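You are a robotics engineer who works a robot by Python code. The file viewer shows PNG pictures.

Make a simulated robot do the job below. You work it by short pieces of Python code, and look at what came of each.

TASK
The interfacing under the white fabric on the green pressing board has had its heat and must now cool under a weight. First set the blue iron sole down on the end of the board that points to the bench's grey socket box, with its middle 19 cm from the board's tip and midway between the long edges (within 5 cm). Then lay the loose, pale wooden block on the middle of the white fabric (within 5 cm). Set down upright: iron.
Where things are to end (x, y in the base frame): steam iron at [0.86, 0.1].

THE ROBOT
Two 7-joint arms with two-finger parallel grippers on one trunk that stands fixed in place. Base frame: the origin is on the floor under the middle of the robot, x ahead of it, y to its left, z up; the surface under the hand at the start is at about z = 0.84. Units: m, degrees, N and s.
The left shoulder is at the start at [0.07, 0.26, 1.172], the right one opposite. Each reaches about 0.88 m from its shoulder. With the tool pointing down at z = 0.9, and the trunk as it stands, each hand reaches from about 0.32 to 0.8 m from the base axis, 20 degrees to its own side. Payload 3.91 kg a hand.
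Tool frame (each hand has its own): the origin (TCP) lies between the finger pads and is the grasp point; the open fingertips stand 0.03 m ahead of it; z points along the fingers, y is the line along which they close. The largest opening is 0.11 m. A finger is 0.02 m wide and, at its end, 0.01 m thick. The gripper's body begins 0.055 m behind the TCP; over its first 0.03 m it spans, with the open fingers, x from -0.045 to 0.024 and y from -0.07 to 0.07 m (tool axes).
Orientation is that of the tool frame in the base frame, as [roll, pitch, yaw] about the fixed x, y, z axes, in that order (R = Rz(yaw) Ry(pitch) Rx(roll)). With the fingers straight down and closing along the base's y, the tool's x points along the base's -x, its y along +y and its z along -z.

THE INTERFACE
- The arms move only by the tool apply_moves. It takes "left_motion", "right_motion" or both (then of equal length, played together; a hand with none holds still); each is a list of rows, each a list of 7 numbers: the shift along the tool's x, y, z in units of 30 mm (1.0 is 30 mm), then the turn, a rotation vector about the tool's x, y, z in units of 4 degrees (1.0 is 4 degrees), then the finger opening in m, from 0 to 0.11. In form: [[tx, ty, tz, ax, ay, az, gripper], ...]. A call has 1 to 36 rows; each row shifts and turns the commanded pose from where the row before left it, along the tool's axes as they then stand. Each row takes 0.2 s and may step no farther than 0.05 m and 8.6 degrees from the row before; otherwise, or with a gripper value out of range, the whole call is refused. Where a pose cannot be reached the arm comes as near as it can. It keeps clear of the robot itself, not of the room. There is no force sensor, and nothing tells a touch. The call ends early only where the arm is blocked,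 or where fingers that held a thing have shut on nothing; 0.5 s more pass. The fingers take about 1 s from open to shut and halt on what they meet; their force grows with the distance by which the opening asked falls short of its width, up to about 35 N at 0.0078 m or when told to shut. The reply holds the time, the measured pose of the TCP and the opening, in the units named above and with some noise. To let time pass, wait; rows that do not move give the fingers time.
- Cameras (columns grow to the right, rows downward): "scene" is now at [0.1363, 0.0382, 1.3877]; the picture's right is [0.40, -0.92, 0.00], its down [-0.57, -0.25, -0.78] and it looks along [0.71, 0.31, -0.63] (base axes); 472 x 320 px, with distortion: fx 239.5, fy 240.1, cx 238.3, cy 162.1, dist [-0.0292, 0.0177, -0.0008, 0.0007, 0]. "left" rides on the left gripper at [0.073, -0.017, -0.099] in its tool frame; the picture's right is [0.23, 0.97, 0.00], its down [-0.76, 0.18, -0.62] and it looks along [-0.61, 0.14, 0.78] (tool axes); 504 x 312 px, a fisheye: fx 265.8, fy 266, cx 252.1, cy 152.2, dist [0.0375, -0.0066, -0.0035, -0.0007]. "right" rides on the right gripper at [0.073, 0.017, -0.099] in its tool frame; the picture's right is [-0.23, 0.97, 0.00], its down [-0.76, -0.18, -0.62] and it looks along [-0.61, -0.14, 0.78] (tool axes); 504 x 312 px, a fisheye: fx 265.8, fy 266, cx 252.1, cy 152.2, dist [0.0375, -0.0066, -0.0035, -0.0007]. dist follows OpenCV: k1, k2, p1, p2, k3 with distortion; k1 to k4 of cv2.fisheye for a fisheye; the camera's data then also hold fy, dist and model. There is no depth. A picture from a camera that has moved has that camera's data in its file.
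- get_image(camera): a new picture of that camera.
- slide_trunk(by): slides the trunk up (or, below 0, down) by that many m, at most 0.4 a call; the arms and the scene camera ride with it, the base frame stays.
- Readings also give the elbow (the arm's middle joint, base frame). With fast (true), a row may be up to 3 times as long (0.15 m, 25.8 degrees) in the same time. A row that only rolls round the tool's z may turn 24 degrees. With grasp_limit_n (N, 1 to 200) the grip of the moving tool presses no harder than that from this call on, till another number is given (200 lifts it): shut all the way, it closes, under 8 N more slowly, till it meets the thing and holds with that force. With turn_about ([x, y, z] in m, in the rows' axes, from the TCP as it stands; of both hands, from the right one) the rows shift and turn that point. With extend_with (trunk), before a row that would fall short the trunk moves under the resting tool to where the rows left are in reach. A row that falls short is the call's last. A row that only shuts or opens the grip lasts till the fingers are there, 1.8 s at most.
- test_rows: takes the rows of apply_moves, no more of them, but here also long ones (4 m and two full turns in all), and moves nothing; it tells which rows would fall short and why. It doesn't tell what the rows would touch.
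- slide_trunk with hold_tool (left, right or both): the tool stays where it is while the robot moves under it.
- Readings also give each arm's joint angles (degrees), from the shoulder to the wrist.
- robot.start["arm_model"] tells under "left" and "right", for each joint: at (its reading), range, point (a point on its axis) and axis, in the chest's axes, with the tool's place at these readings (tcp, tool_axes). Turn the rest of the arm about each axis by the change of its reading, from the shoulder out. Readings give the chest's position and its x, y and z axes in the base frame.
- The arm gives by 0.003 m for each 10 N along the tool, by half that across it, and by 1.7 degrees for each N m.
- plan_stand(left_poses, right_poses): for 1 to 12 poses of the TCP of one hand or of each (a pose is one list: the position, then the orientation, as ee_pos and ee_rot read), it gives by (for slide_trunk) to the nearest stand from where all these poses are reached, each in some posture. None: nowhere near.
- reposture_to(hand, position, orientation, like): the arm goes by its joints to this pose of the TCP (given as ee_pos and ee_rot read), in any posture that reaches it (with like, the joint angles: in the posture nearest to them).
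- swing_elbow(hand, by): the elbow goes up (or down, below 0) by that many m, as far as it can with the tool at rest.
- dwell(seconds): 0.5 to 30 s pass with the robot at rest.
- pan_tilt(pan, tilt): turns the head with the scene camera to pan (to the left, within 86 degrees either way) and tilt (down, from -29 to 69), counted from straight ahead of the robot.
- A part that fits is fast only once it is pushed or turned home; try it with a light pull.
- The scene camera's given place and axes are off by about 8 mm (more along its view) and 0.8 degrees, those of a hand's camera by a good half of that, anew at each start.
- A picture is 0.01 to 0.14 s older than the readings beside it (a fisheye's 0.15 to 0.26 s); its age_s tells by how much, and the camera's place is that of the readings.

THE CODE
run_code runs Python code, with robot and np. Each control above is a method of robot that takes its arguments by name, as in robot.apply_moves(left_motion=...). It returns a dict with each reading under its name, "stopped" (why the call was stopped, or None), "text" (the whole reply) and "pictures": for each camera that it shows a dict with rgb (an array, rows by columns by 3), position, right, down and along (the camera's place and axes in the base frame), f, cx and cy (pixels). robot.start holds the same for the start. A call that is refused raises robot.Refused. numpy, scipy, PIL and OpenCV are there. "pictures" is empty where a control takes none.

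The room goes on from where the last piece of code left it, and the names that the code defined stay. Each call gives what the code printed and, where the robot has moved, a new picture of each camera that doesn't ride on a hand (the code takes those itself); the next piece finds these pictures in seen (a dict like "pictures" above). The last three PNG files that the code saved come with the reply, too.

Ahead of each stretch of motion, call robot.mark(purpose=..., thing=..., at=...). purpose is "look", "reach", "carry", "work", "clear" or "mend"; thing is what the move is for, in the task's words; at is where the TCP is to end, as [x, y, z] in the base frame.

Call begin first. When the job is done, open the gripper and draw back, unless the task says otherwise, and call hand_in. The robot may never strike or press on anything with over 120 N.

Request:
begin()

```text
The code runs in /workdir/runs/start0.
time: 0.0
left_ee_pos: [0.3707, 0.5115, 1.2546]
left_ee_rot: [180.0, 0.1, -179.9]
left_finger_gap: 0.1102
left_joint angles: [-3.2, 146.7, 5.2, 96.9, -79.1, 55.9, 107.2]
left_elbow: [0.1197, 0.4666, 1.486]
right_ee_pos: [0.3862, 0.0104, 1.2643]
right_ee_rot: [-180.0, 0.0, -180.0]
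right_finger_gap: 0.1101
right_joint angles: [154.1, -1.5, -108.6, 92.2, -64.2, 63.1, -172.1]
right_elbow: [0.2424, -0.2202, 1.5056]
trunk travel left (down, up): [-0.682, 0.258]
chest position: [0.0007, 0.0002, 1.1706]
chest axes: [[1.0, 0.0, -0.0001], [0.0, 1.0, -0.0002], [0.0001, 0.0002, 1.0]]
head pan, tilt: [23.8, 38.7]
at 0 s; pictures: scene
```

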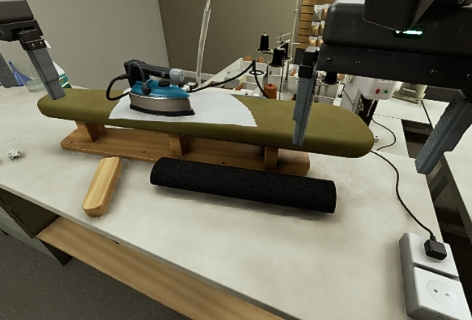

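```python
from PIL import Image
import cv2, json
print(robot.start.keys())
print(robot.start['arm_model'])
def save(p,name,s=3):
    im=Image.fromarray(p['rgb']); im=im.resize((im.width*s,im.height*s),Image.LANCZOS); im.save(name)
P0={}
for c in ['scene','left','right']:
    r=robot.get_image(camera=c)
    p=r['pictures'][c]; P0[c]=p
    print(c,{k:v for k,v in p.items() if k!='rgb'})
    save(p,c+'0.png')
```

```text
dict_keys(['stopped', 'text', 'time', 'left_ee_pos', 'left_ee_rot', 'left_finger_gap', 'left_joint angles', 'left_elbow', 'right_ee_pos', 'right_ee_rot', 'right_finger_gap', 'right_joint angles', 'right_elbow', 'trunk travel left (down, up)', 'chest position', 'chest axes', 'head pan, tilt', 'pictures', 'arm_model'])
{'left': {'at': [-3.2, 146.68, 5.2, 96.91, -79.09, 55.85, 107.22], 'range': [[-66.0, 170.0], [-23.0, 147.0], [-147.0, 147.0], [2.0, 144.0], [-84.0, 84.0], [-115.0, 115.0], [-172.0, 172.0]], 'point': [[0.0699, 0.1875, 0.0001], [0.0699, 0.2599, 0.0001], [0.0752, 0.3223, 0.0949], [0.1184, 0.4654, 0.3157], [0.352, 0.4492, 0.3167], [0.371, 0.5105, 0.2732], [0.371, 0.5105, 0.2182]], 'axis': [[0.0, -1.0, -0.0002], [0.9984, 0.0, -0.0558], [-0.0466, -0.5492, -0.8344], [0.0599, 0.8323, -0.5511], [-0.1662, -0.5361, -0.8276], [-0.9552, 0.2961, 0.0], [-0.0001, -0.0001, 1.0]], 'slides': [False, False, False, False, False, False, False], 'tcp': [0.371, 0.5105, 0.0832], 'tool_axes': [[-1.0, 0.0, -0.0001], [0.0, 1.0, 0.0001], [0.0001, 0.0001, -1.0]]}, 'right': {'at': [154.12, -1.45, -108.62, 92.23, -64.24, 63.15, -172.08], 'range': [[-66.0, 170.0], [-23.0, 147.0], [-147.0, 147.0], [2.0, 144.0], [-84.0, 84.0], [-115.0, 115.0], [-172.0, 172.0]], 'point': [[0.0699, -0.188, 0.0], [0.0699, -0.2604, 0.0], [0.1194, -0.2575, 0.1021], [0.2435, -0.2215, 0.3354], [0.3176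, -0.0001, 0.3177], [0.3862, 0.0095, 0.2827], [0.3862, 0.0095, 0.2277]], 'axis': [[0.0, -1.0, -0.0002], [0.8997, 0.0001, -0.4365], [0.4363, 0.0252, 0.8994], [-0.8562, 0.319, 0.4064], [0.4467, 0.062, 0.8925], [-0.1383, 0.9904, 0.0004], [0.0006, 0.0005, -1.0]], 'slides': [False, False, False, False, False, False, False], 'tcp': [0.3863, 0.0096, 0.0927], 'tool_axes': [[-1.0, -0.0006, -0.0006], [-0.0006, 1.0, 0.0005], [0.0006, 0.0005, -1.0]]}}
scene {'position': array([0.1363, 0.0382, 1.3877]), 'right': array([ 4.031e-01, -9.152e-01,  1.000e-04]), 'down': array([-0.5723, -0.2522, -0.7803]), 'along': array([ 0.7141,  0.3145, -0.6254]), 'f': 239.5, 'cx': 238.3, 'cy': 162.1, 'fy': 240.1, 'dist': array([-0.0292,  0.0177, -0.0008,  0.0007,  0.    ]), 'model': 'radial', 'age_s': 0.029}
left {'position': array([0.2978, 0.4946, 1.3533]), 'right': array([-2.285e-01,  9.735e-01,  6.000e-04]), 'down': array([0.7614, 0.1783, 0.6233]), 'along': array([ 0.6067,  0.1429, -0.782 ]), 'f': 265.8, 'cx': 252.1, 'cy': 152.2, 'fy': 266.0, 'dist': array([ 0.0375, -0.0066, -0.0035, -0.0007]), 'model': 'fisheye', 'age_s': 0.213}
right {'position': array([0.3139, 0.0276, 1.3618]), 'right': array([2.263e-01, 9.741e-01, 7.000e-04]), 'down': array([ 0.7613, -0.1773,  0.6237]), 'along': array([ 0.6076, -0.1405, -0.7816]), 'f': 265.8, 'cx': 252.1, 'cy': 152.2, 'fy': 266.0, 'dist': array([ 0.0375, -0.0066, -0.0035, -0.0007]), 'model': 'fisheye', 'age_s': 0.169}
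at 0 s; pictures: scene0.png, left0.png, right0.png
```

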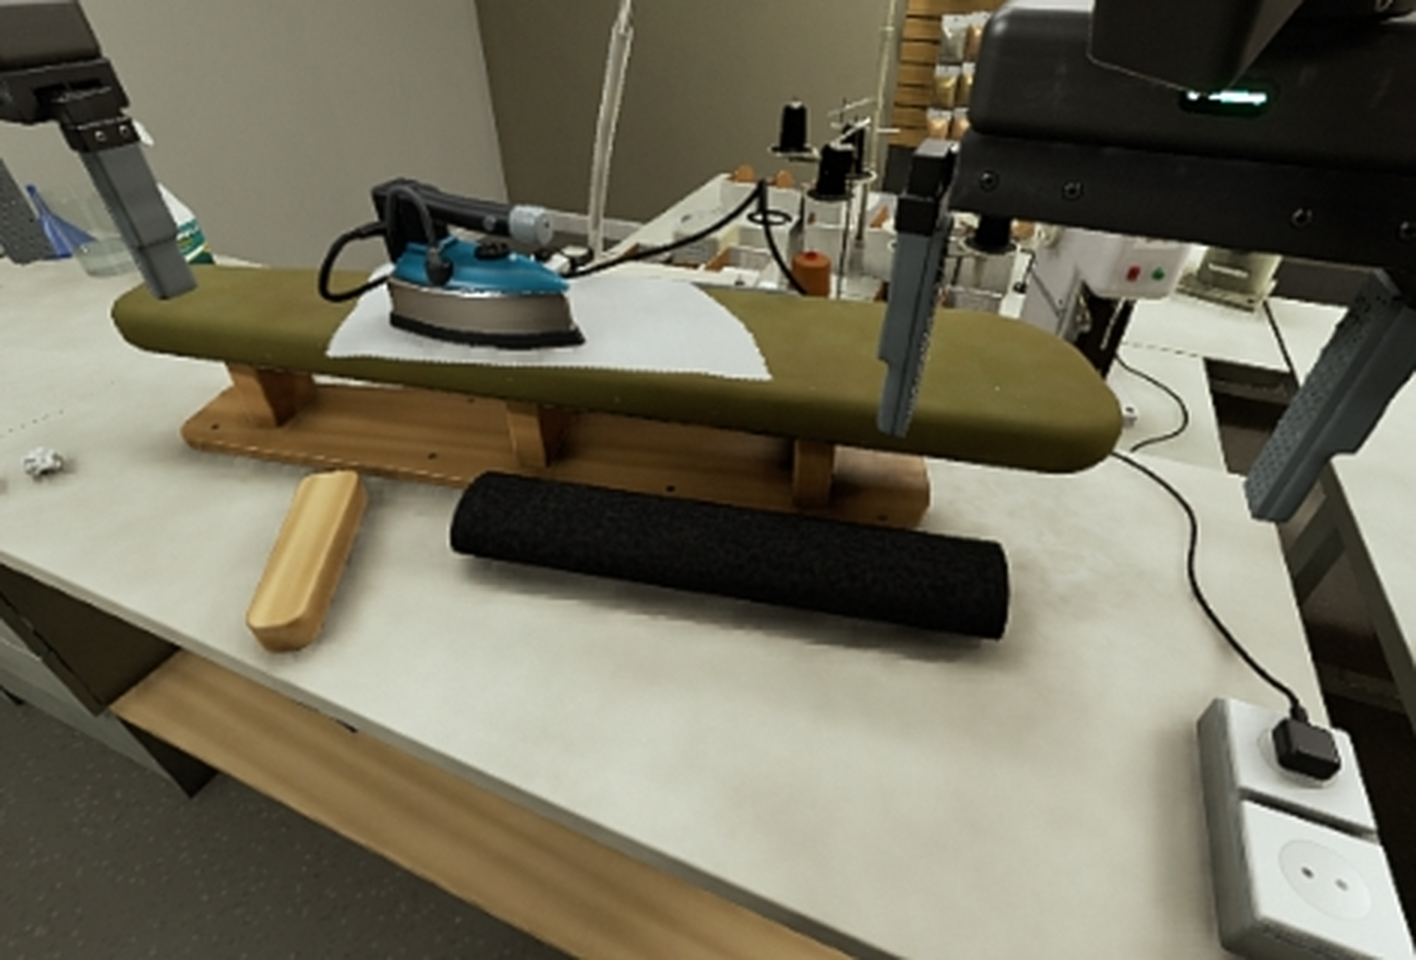

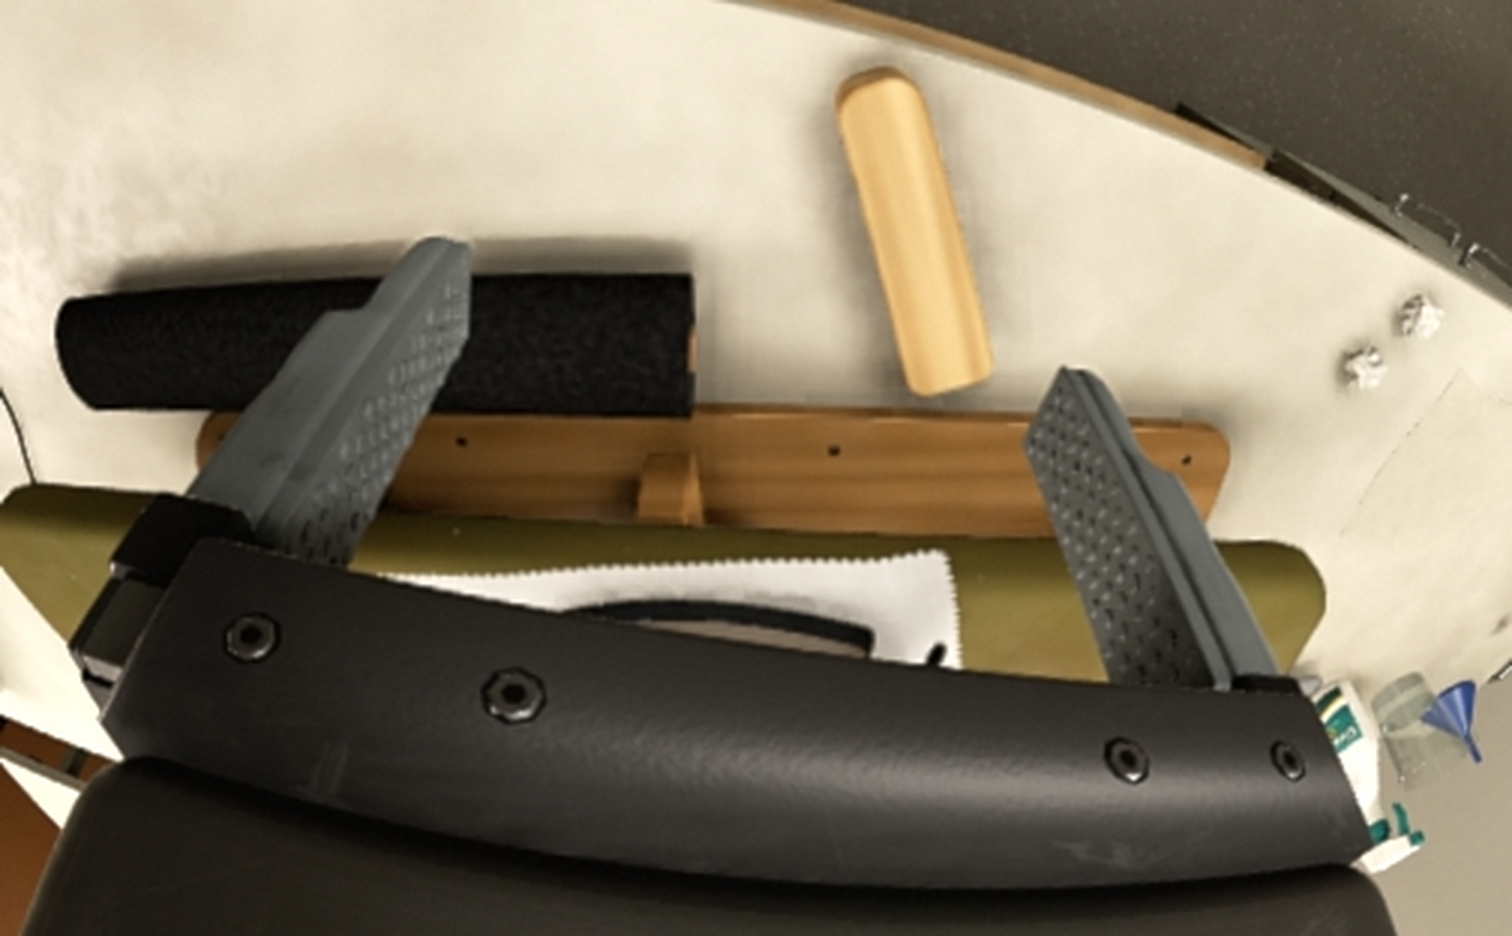

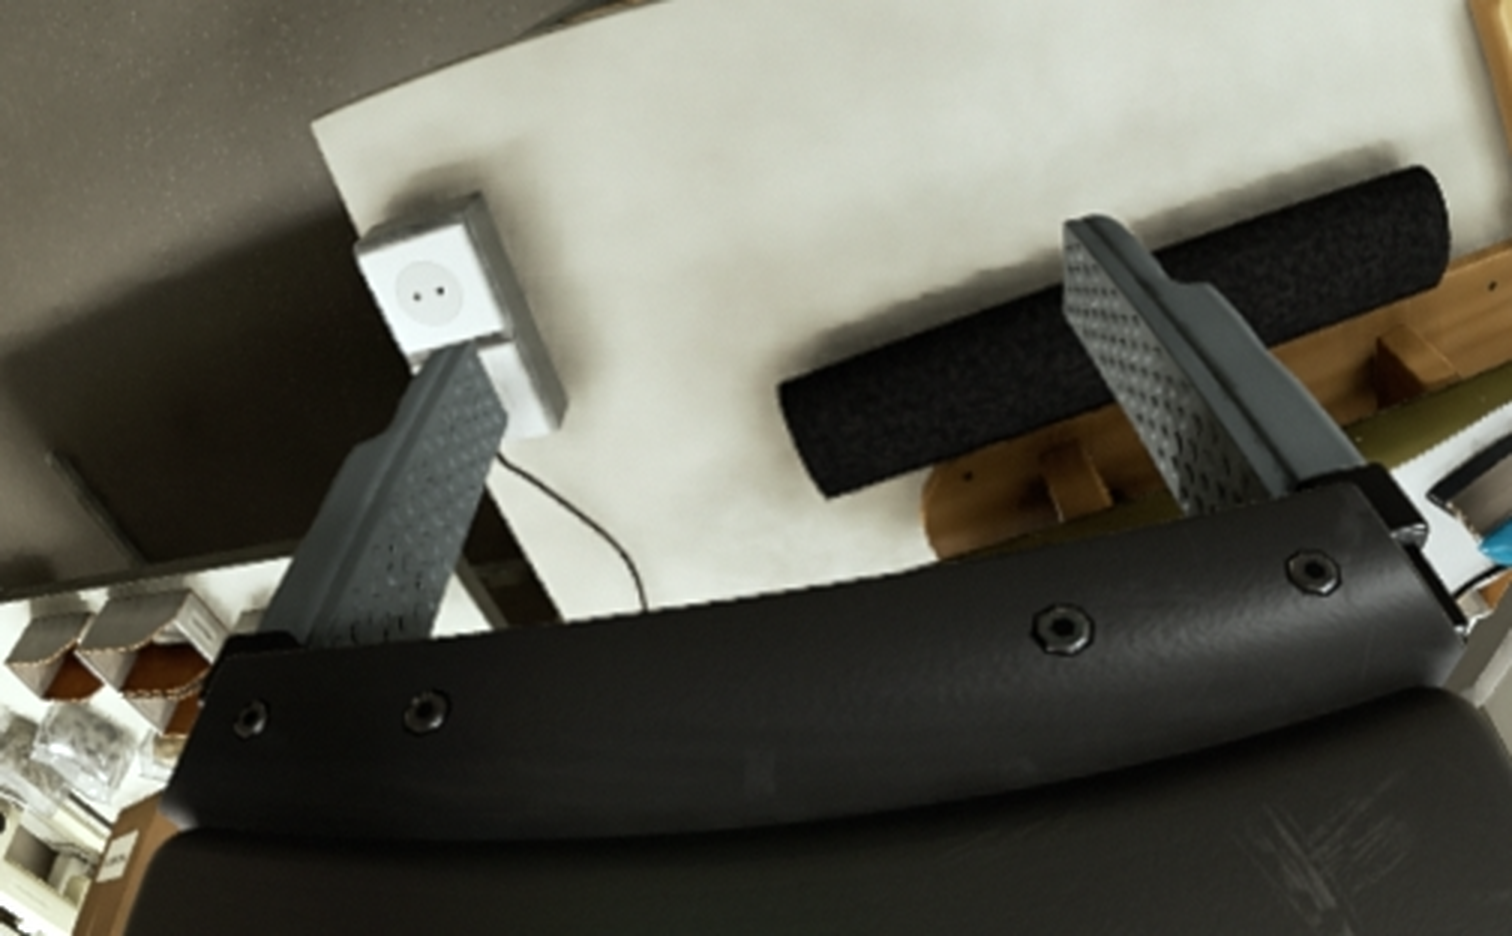

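```python
from scipy.spatial.transform import Rotation as Rot
from PIL import ImageDraw
def Kof(p): return np.array([[p['f'],0,p['cx']],[0,p.get('fy',p['f']),p['cy']],[0,0,1.]])
def Rof(p): return np.array([p['right'],p['down'],p['along']],float)
def ray(p,u,v):
    pt=np.array([[[u,v]]],float)
    if p['model']=='fisheye': n=cv2.fisheye.undistortPoints(pt,Kof(p),np.array(p['dist'],float))
    else: n=cv2.undistortPoints(pt,Kof(p),np.array(p['dist'],float))
    d=Rof(p).T@np.array([n[0,0,0],n[0,0,1],1.]); return np.array(p['position'],float),d/np.linalg.norm(d)
def onz(p,u,v,z):
    o,d=ray(p,u,v); return o+d*(z-o[2])/d[2]
def proj(p,X):
    X=np.atleast_2d(np.array(X,float)); c=(X-p['position'])@Rof(p).T
    if p['model']=='fisheye':
        r=np.hypot(c[:,0],c[:,1]); th=np.arctan2(r,c[:,2]); k=p['dist']
        td=th*(1+k[0]*th**2+k[1]*th**4+k[2]*th**6+k[3]*th**8)
        return np.c_[p['f']*td*c[:,0]/r+p['cx'],p['fy']*td*c[:,1]/r+p['cy']]
    return cv2.projectPoints(c,np.zeros(3),np.zeros(3),Kof(p),np.array(p['dist'],float))[0][:,0]
def tri(*obs):
    A=np.zeros((3,3));b=np.zeros(3);rs=[ray(*o) for o in obs]
    for o,d in rs:
        M=np.eye(3)-np.outer(d,d);A+=M;b+=M@o
    X=np.linalg.solve(A,b)
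    return X.round(4),[round(float(np.linalg.norm(np.cross(X-o,d))),4) for o,d in rs]
def crop(p,box,name,s=8,pts=None,grid=10,gain=1.0):
    x0,y0,x1,y1=box
    a=p['rgb'] if gain==1 else (255*(p['rgb']/255.)**(1/gain)).astype(np.uint8)
    im=Image.fromarray(a).crop(box).resize(((x1-x0)*s,(y1-y0)*s),Image.BICUBIC)
    d=ImageDraw.Draw(im)
    if grid:
        for x in range((x0//grid+1)*grid,x1,grid):
            X=(x-x0+.5)*s; d.line([(X,0),(X,8)],fill='red'); d.text((X+2,8),str(x),fill='red')
            for y in range((y0//grid+1)*grid,y1,grid):
                Y=(y-y0+.5)*s; d.ellipse([X-1,Y-1,X+1,Y+1],fill='red')
        for y in range((y0//grid+1)*grid,y1,grid):
            Y=(y-y0+.5)*s; d.line([(0,Y),(8,Y)],fill='red'); d.text((10,Y-4),str(y),fill='red')
    if pts is not None:
        for u,v in proj(p,pts):
            X=(u-x0+.5)*s;Y=(v-y0+.5)*s; d.ellipse([X-2,Y-2,X+2,Y+2],fill='magenta')
    im.save(name)
def avg(cam,n=8):
    ps=[robot.get_image(camera=cam)['pictures'][cam] for i in range(n)]
    p=dict(ps[-1]); p['rgb']=np.mean([q['rgb'] for q in ps],0).round().astype(np.uint8); return p
P0={c:avg(c,4) for c in P0}
crop(P0['scene'],(90,45,270,140),'a.png',8,gain=1.4)
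crop(P0['scene'],(20,80,200,230),'b.png',7)
crop(P0['scene'],(230,80,400,190),'c.png',8)
```

```text
at 0 s; pictures: a.png, b.png, c.png
```

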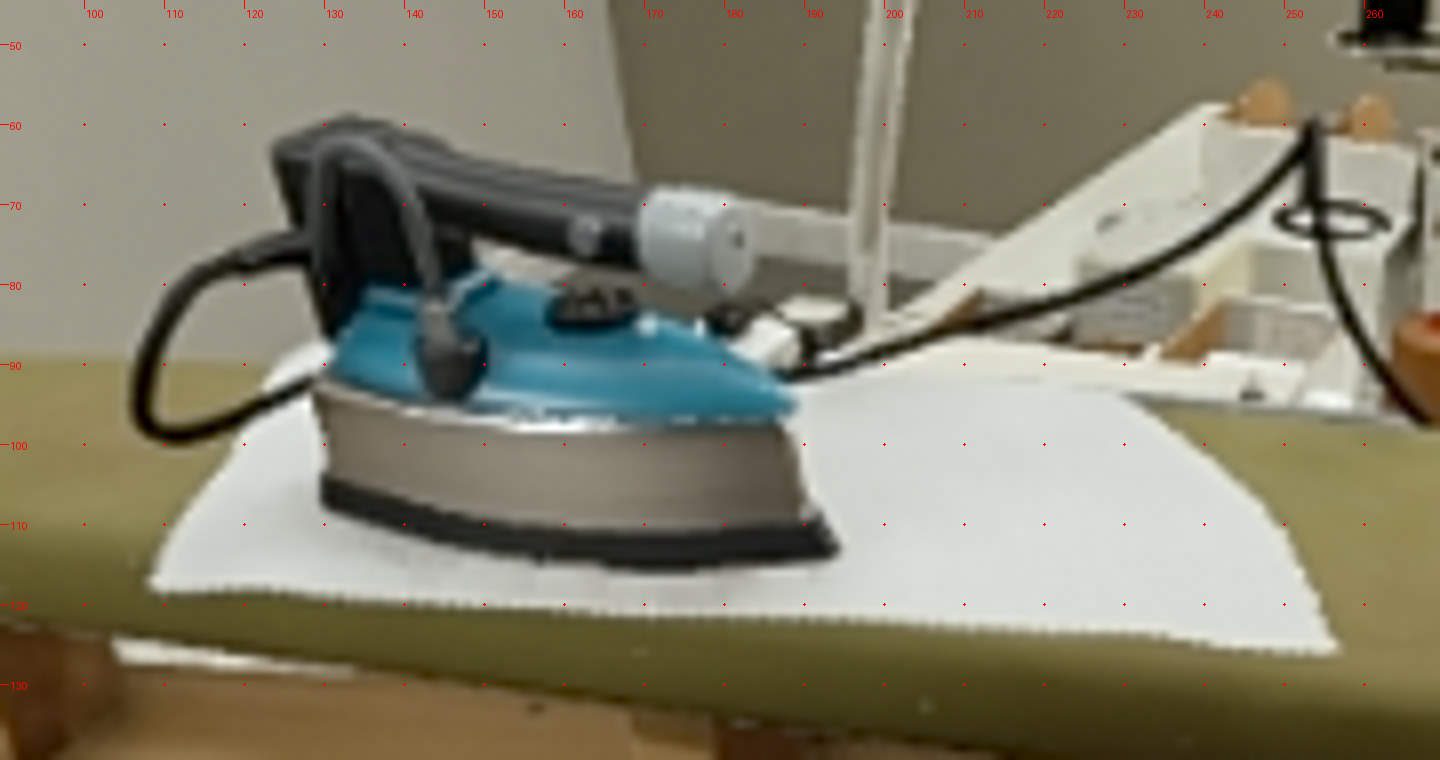

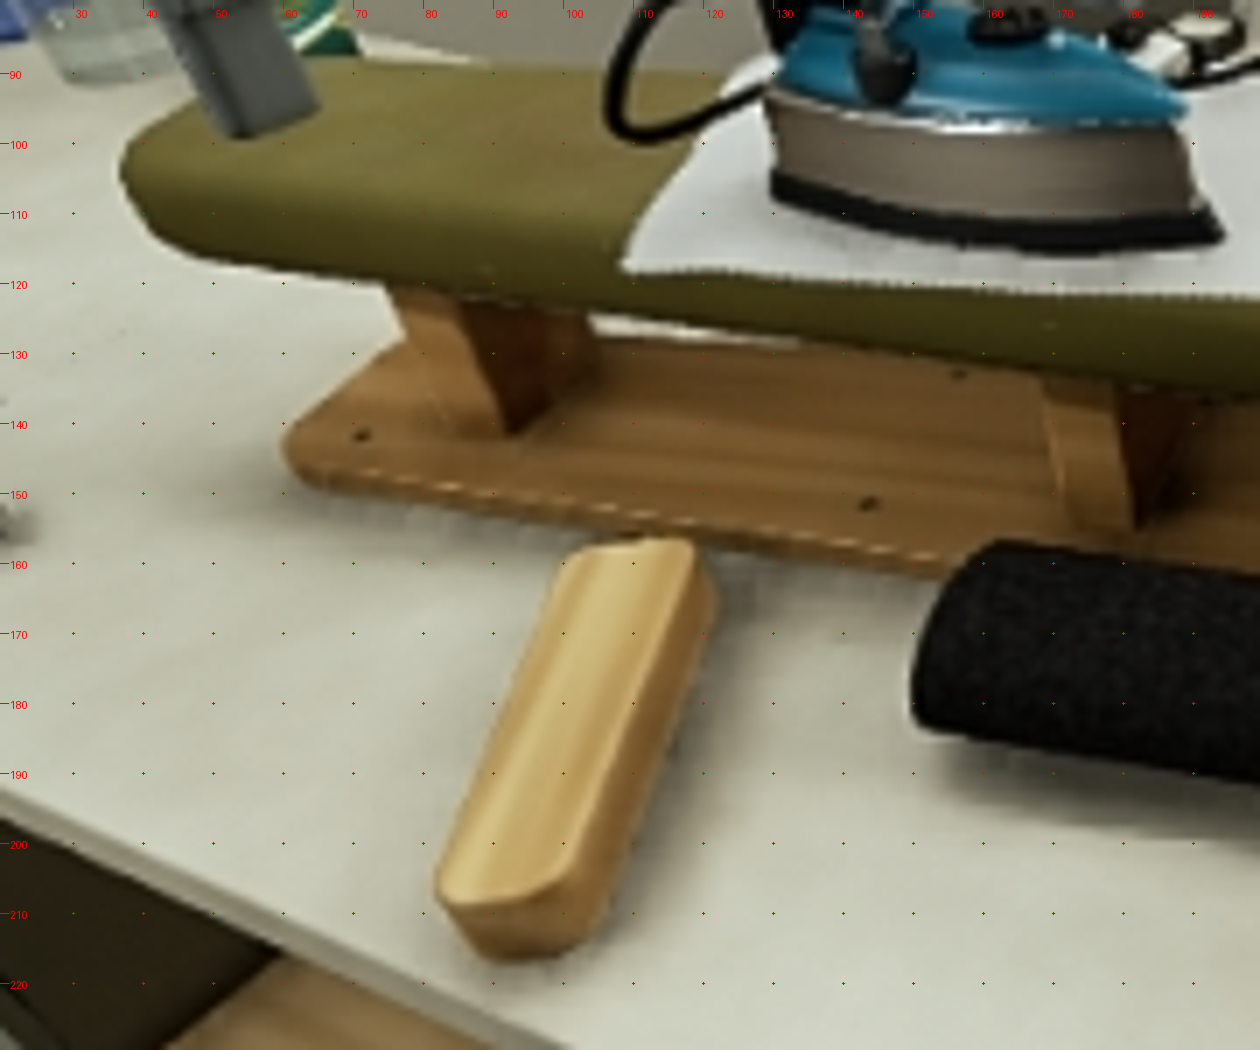

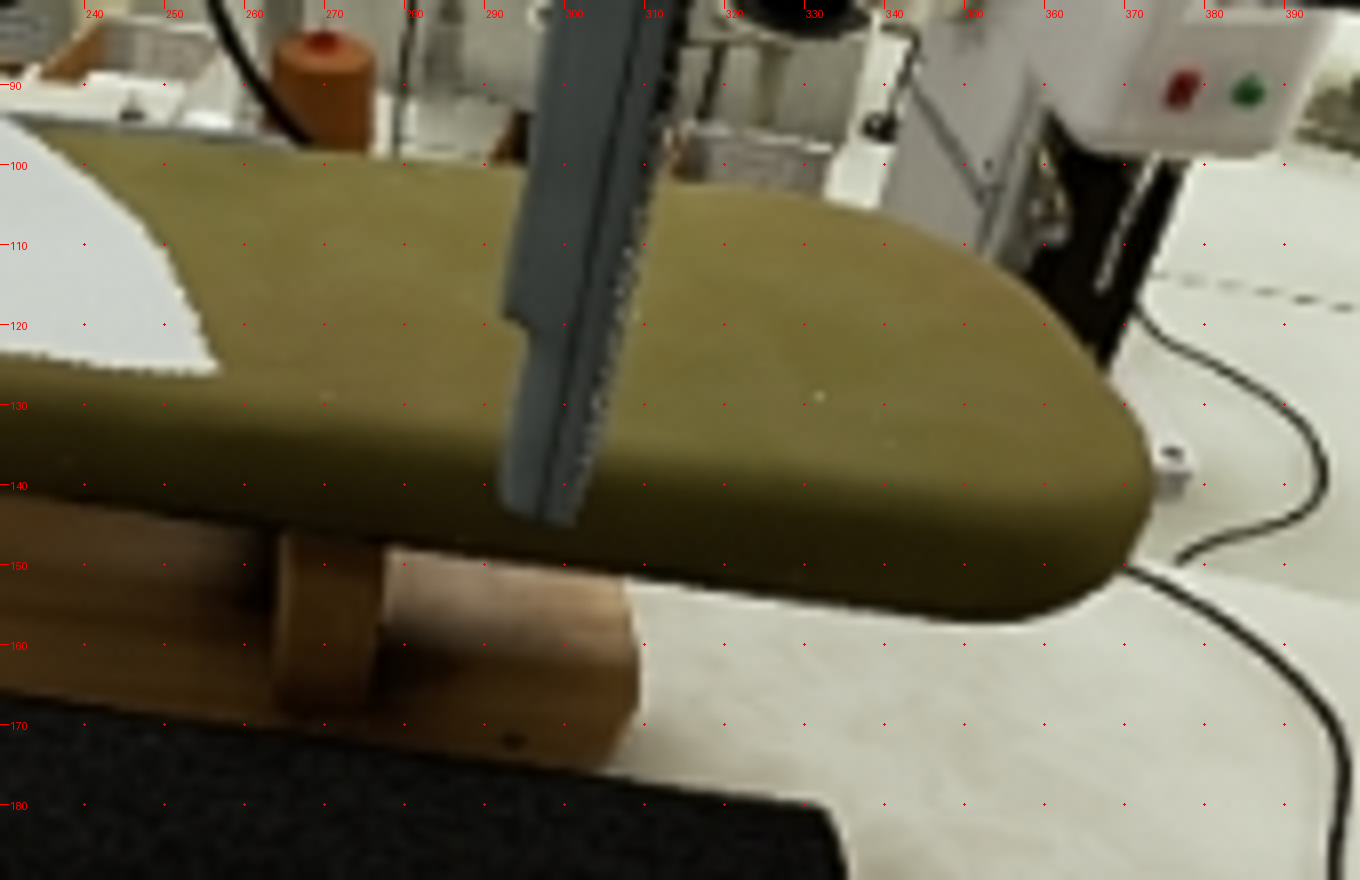

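```python
crop(P0['left'],(170,120,450,240),'a.png',5)
crop(P0['left'],(250,10,360,145),'b.png',7)
crop(P0['right'],(400,60,504,230),'c.png',6)
```

```text
at 0 s; pictures: a.png, b.png, c.png
```

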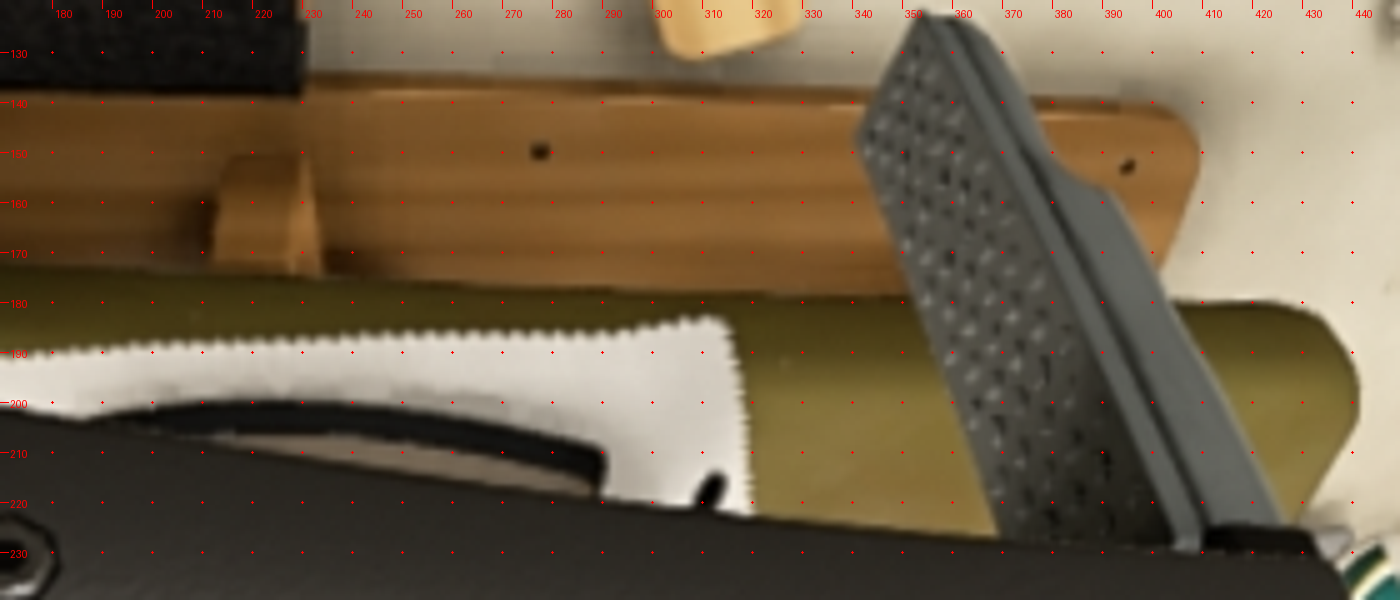

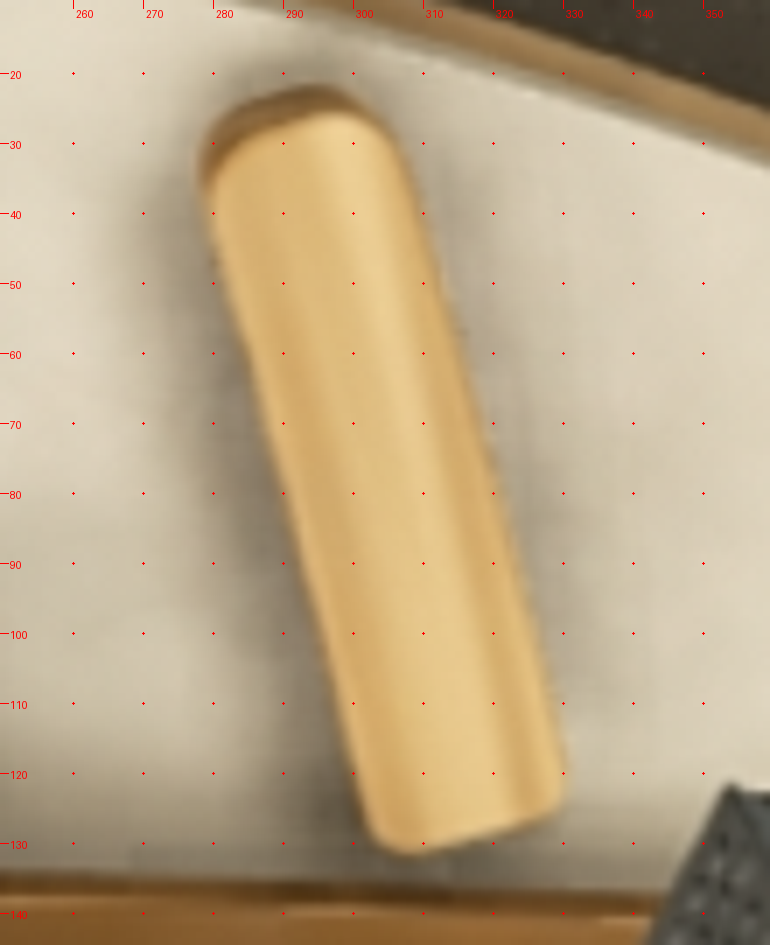

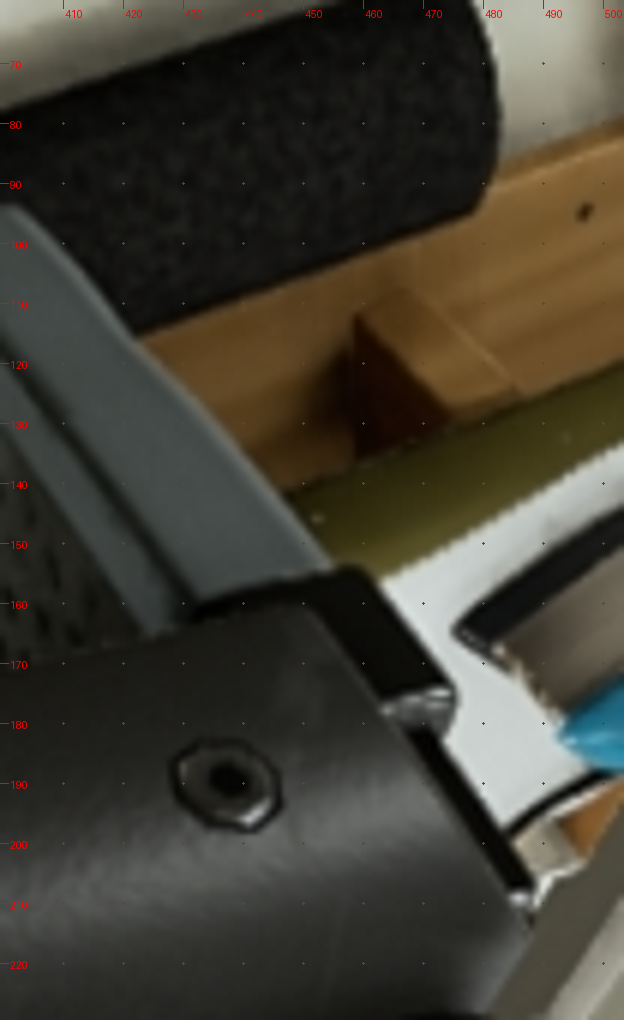

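```python
S,L,Rr=P0['scene'],P0['left'],P0['right']
print('screw1',tri((S,71.2,141.7),(L,395.2,152.8)))
print('screw2',tri((S,143.7,151.5),(L,277.6,149.8),(Rr,497,94.7)))
print('screw2 LR',tri((L,277.6,149.8),(Rr,497,94.7)))
print('screw3',tri((S,223,162.5),(L,153.5,146.8)))
print('screw4',tri((S,293.6,172),(Rr,322.3,158.3)))
print('fab corner',tri((S,108,118),(L,314.5,183)))
print('heel near bottom',tri((S,129.6,107.8),(L,290.3,209.5)))
print('toe bottom',tri((S,194.4,113.5),(Rr,475,164.5)))
print('blue tip',tri((S,189,95),(Rr,492.5,182)))
print('speck',tri((S,205.2,132.6),(Rr,452.5,145.7)))
print('speck2',tri((S,169.5,125.8),(Rr,494,132.3),(L,208,182.5)))
print('speck3',tri((S,89,118),(L,326.3,192)))
print('paper',tri((S,14,153.5),(L,454,122)))
```

```text
screw1 (array([0.5764, 0.9274, 0.8828]), [0.0065, 0.0065])
screw2 (array([0.6593, 0.6446, 0.8579]), [0.0106, 0.0029, 0.0081])
screw2 LR (array([0.6675, 0.6449, 0.8495]), [0.0, 0.0])
screw3 (array([0.7125, 0.3494, 0.8648]), [0.0018, 0.0018])
screw4 (array([0.7635, 0.1086, 0.8605]), [0.0037, 0.0037])
fab corner (array([0.5795, 0.6718, 1.0366]), [0.0041, 0.0041])
heel near bottom (array([0.6504, 0.6507, 1.0423]), [0.003, 0.003])
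toe bottom (array([0.7559, 0.4727, 0.9999]), [0.0057, 0.0057])
blue tip (array([0.761 , 0.489 , 1.0609]), [0.0061, 0.0061])
speck (array([0.7058, 0.4043, 0.9701]), [0.0047, 0.0047])
speck2 (array([0.6574, 0.4963, 1.003 ]), [0.0086, 0.0071, 0.0022])
speck3 (array([0.5359, 0.6711, 1.0752]), [0.021, 0.021])
paper (array([0.4494, 1.0664, 0.8706]), [0.0095, 0.0095])
at 0 s; pictures: none, as the robot has not moved
```

```python
crop(S,(380,210,472,320),'a.png',8)
crop(Rr,(90,30,230,210),'b.png',6)
crop(L,(0,70,180,220),'c.png',6)
```

```text
at 0 s; pictures: a.png, b.png, c.png
```

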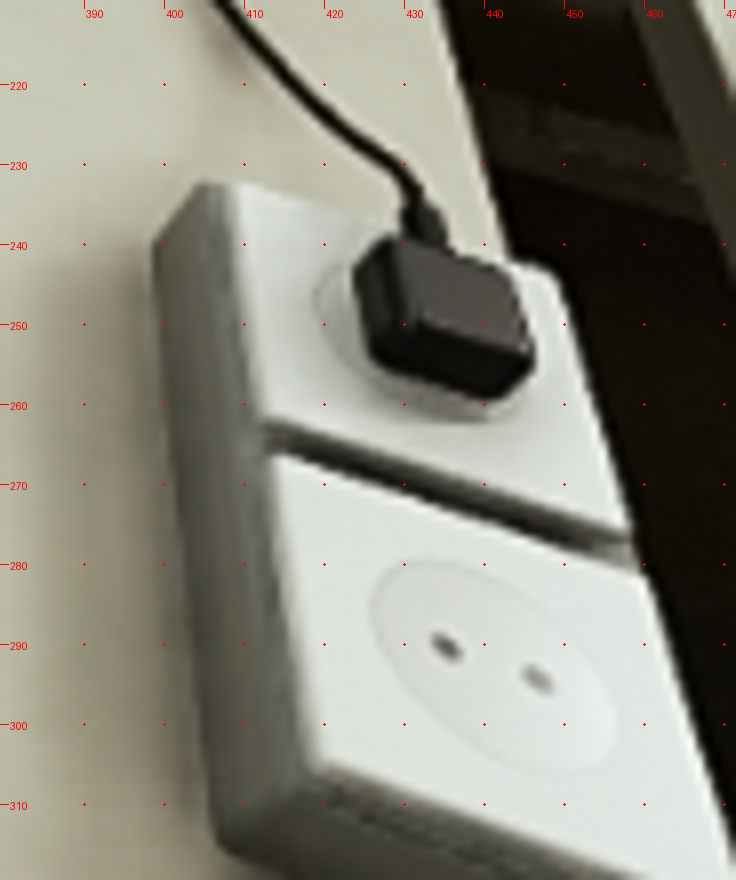

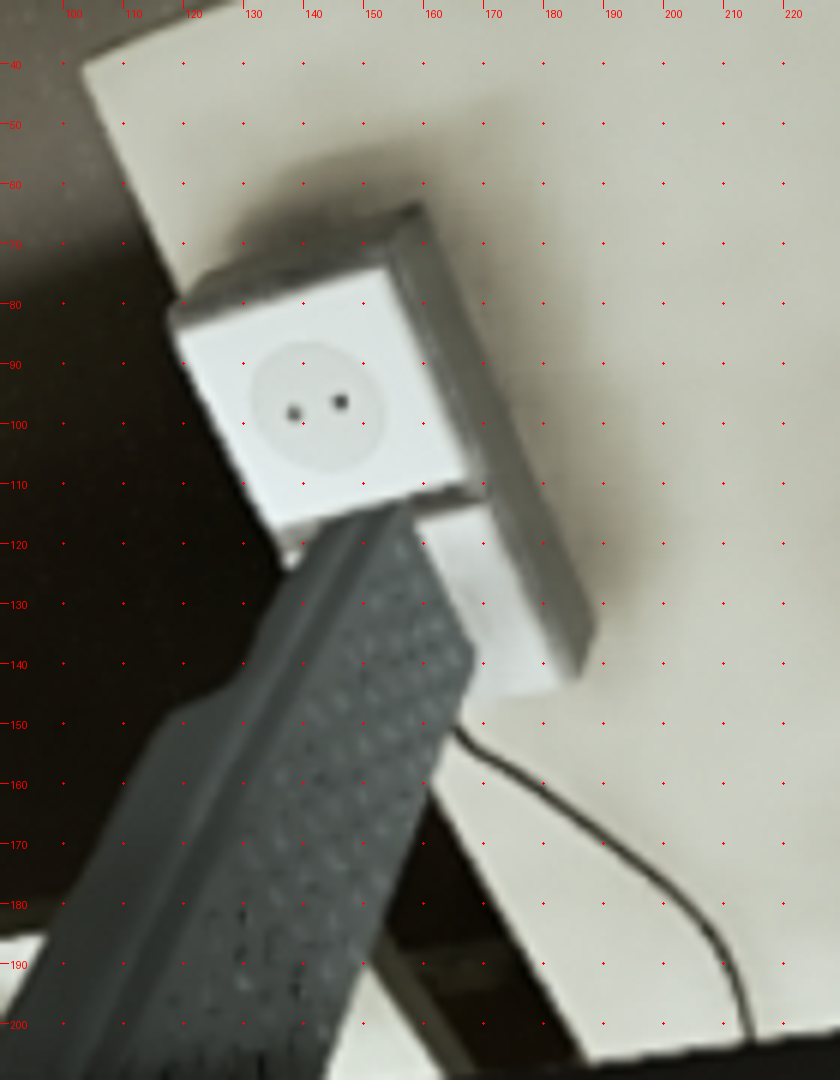

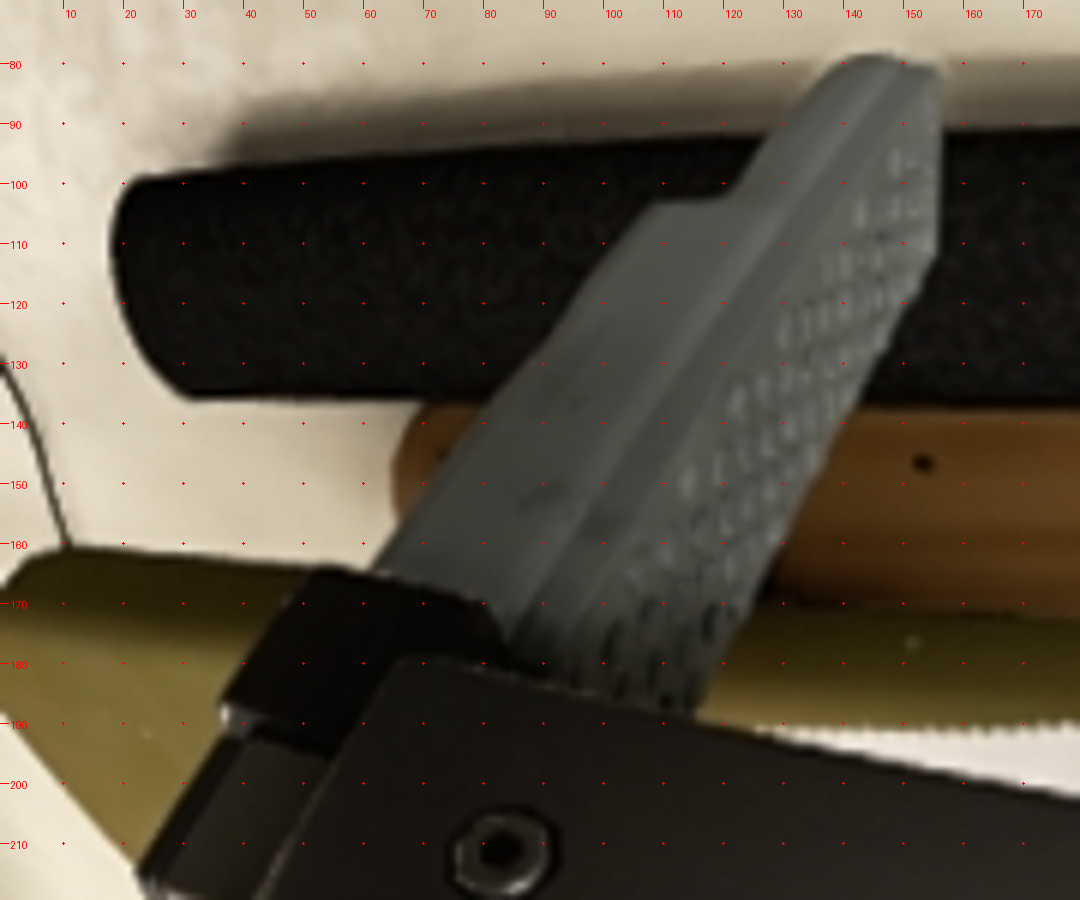

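```python
from scipy.optimize import least_squares
for c in P0: P0[c]['cam']=c
def corr(p,d):
    q=dict(p); R=Rof(p); U,_,Vt=np.linalg.svd(R); R=U@Vt
    q['position']=np.array(p['position'])+R.T@d[:3]
    R2=Rot.from_rotvec(d[3:6]).as_matrix()@R
    q['right'],q['down'],q['along']=R2; return q
OBS={
'screw1':[(S,71.2,141.7),(L,395.2,152.8)],
'screw2':[(S,143.7,151.5),(L,277.6,149.8),(Rr,497,94.7)],
'screw3':[(S,223,162.5),(L,153.2,146.6)],
'screw4':[(S,293.6,172),(Rr,322.3,158.3),(L,73.5,145.3)],
'fabNL':[(S,108,118),(L,314.5,183)],
'heelN':[(S,129.6,107.8),(L,290.3,209.5)],
'toe':[(S,194.4,113.5),(Rr,475,164.5)],
'bluetip':[(S,189,95),(Rr,492.5,182)],
'speck':[(S,205.2,132.6),(Rr,452.5,145.7),(L,151.5,176.4)],
'speck2':[(S,169.5,125.8),(Rr,494,132.3),(L,208,182.5)],
'speck4':[(S,331.9,128.9),(L,23.7,191.5)],
'hole1':[(S,435.2,290.3),(Rr,146.2,96.4)],
'hole2':[(S,446.6,294.4),(Rr,138.4,98.3)],
'sockc':[(S,418.5,304.3),(Rr,153.7,73.8)],
'paper':[(S,14,153.5),(L,454,122)],
}
CI={'scene':0,'left':1,'right':2}
def bundle(OBS,extra=None,verbose=True):
    names=list(OBS); X0=np.array([tri(*OBS[n])[0] for n in names])
    sig=np.array([[.005,.005,.009]+[np.radians(.55)]*3]+[[.003,.003,.005]+[np.radians(.33)]*3]*2)
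    def f(x):
        D=x[:18].reshape(3,6); X=dict(zip(names,x[18:].reshape(-1,3))); r=[]
        for n in names:
            for p,u,v in OBS[n]:
                r+=list((proj(corr(p,D[CI[p['cam']]]),X[n])[0]-[u,v])/0.6)
        r+=list((D/sig).ravel())
        s=[X['screw%d'%i] for i in (1,2,3,4)]
        r+=[(s[i][2]-s[i+1][2])/0.001 for i in range(3)]
        if extra: r+=list(extra(X,D))
        return np.array(r)
    o=least_squares(f,np.r_[np.zeros(18),X0.ravel()],loss='soft_l1',f_scale=2,x_scale=0.01)
    D=o.x[:18].reshape(3,6); X=dict(zip(names,o.x[18:].reshape(-1,3)))
    if verbose:
        print(np.c_[D[:,:3]*1000,np.degrees(D[:,3:])].round(2))
        for n in names: print(n,X[n].round(4),[ (proj(corr(p,D[CI[p['cam']]]),X[n])[0]-[u,v]).round(1).tolist() for p,u,v in OBS[n]])
    return D,X
D,X=bundle(OBS)
def C(p): return corr(p,D[CI[p['cam']]])
Sc,Lc,Rc=C(S),C(L),C(Rr)
```

```text
[[ 1.09 -0.46 12.36  0.16 -0.49 -0.31]
 [ 0.54 -0.84 -0.35 -0.02  0.06 -0.05]
 [-0.44  0.52 -2.46  0.05 -0.15  0.14]]
screw1 [0.5998 0.952  0.8555] [[-0.1, 0.2], [-0.0, 0.1]]
screw2 [0.6623 0.6428 0.8555] [[0.1, 0.2], [-0.0, 0.1], [0.1, -0.1]]
screw3 [0.7209 0.3449 0.8555] [[0.0, 0.1], [0.0, 0.1]]
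screw4 [0.7692 0.1077 0.8554] [[-0.1, -0.0], [0.1, 0.1], [-0.1, -0.1]]
fabNL [0.6001 0.6821 1.0182] [[0.1, -0.2], [0.0, -0.1]]
heelN [0.6737 0.6597 1.0244] [[0.1, -0.2], [0.0, -0.1]]
toe [0.7206 0.4381 1.0251] [[0.0, 0.0], [0.0, 0.0]]
bluetip [0.7218 0.4502 1.0836] [[0.1, 0.1], [0.1, 0.1]]
speck [0.6816 0.3811 0.9913] [[-0.2, -0.1], [-0.1, 0.0], [-0.0, -0.0]]
speck2 [0.66   0.4943 1.0009] [[0.1, -0.2], [-0.0, -0.1], [0.0, 0.0]]
speck4 [0.8092 0.0272 1.0178] [[-0.0, 0.0], [-0.0, 0.0]]
hole1 [ 0.4918 -0.2388  0.885 ] [[0.1, -0.0], [0.1, -0.1]]
hole2 [ 0.4899 -0.2562  0.8876] [[0.2, -0.0], [0.2, -0.1]]
sockc [ 0.4507 -0.2051  0.8818] [[-0.4, 0.0], [-0.5, 0.2]]
paper [0.4637 1.0833 0.8531] [[0.0, -0.0], [0.0, -0.0]]
at 0 s; pictures: none, as the robot has not moved
```

```python
def plane_view(p,o,a,b,ar,br,res,name=None,step=0.05,gain=1.3,pts=None):
    # columns along a (ar), rows along b (br)
    na=int(abs(ar[1]-ar[0])/res); nb=int(abs(br[1]-br[0])/res)
    A,B=np.meshgrid(np.linspace(*ar,na),np.linspace(*br,nb))
    Pn=np.array(o)+A.reshape(-1,1)*np.array(a)+B.reshape(-1,1)*np.array(b)
    uv=proj(p,Pn).reshape(nb,na,2).astype(np.float32)
    im=cv2.remap((255*(p['rgb']/255.)**(1/gain)).astype(np.uint8),uv[...,0],uv[...,1],cv2.INTER_CUBIC)
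    im=Image.fromarray(im); d=ImageDraw.Draw(im)
    fa=lambda t:(t-ar[0])/(ar[1]-ar[0])*(na-1); fb=lambda t:(t-br[0])/(br[1]-br[0])*(nb-1)
    ta=np.arange(np.ceil(min(ar)/step)*step,max(ar),step); tb=np.arange(np.ceil(min(br)/step)*step,max(br),step)
    for t in ta:
        d.text((fa(t)-10,2),'%.2f'%t,fill='red')
        for s in tb: d.line([(fa(t)-3,fb(s)),(fa(t)+3,fb(s))],fill='red'); d.line([(fa(t),fb(s)-3),(fa(t),fb(s)+3)],fill='red')
    for s in tb: d.text((2,fb(s)-5),'%.2f'%s,fill='red')
    if pts is not None:
        for t,s in pts: d.ellipse([fa(t)-4,fb(s)-4,fa(t)+4,fb(s)+4],fill='magenta')
    if name: im.save(name)
    return im
plane_view(Sc,(0,0,1.02),(0,1,0),(1,0,0),(1.15,-0.25),(1.1,0.45),0.001,'a.png',pts=[(0.1,0.86)])
plane_view(Sc,(0.722,0,0),(0,1,0),(0,0,1),(0.8,0.38),(1.22,1.0),0.0003,'b.png',step=0.02,gain=1.8)
plane_view(Lc,(0,0,0.875),(0,1,0),(1,0,0),(0.8,0.4),(0.7,0.3),0.0005,'c.png')
```

```text
at 0 s; pictures: a.png, b.png, c.png
```

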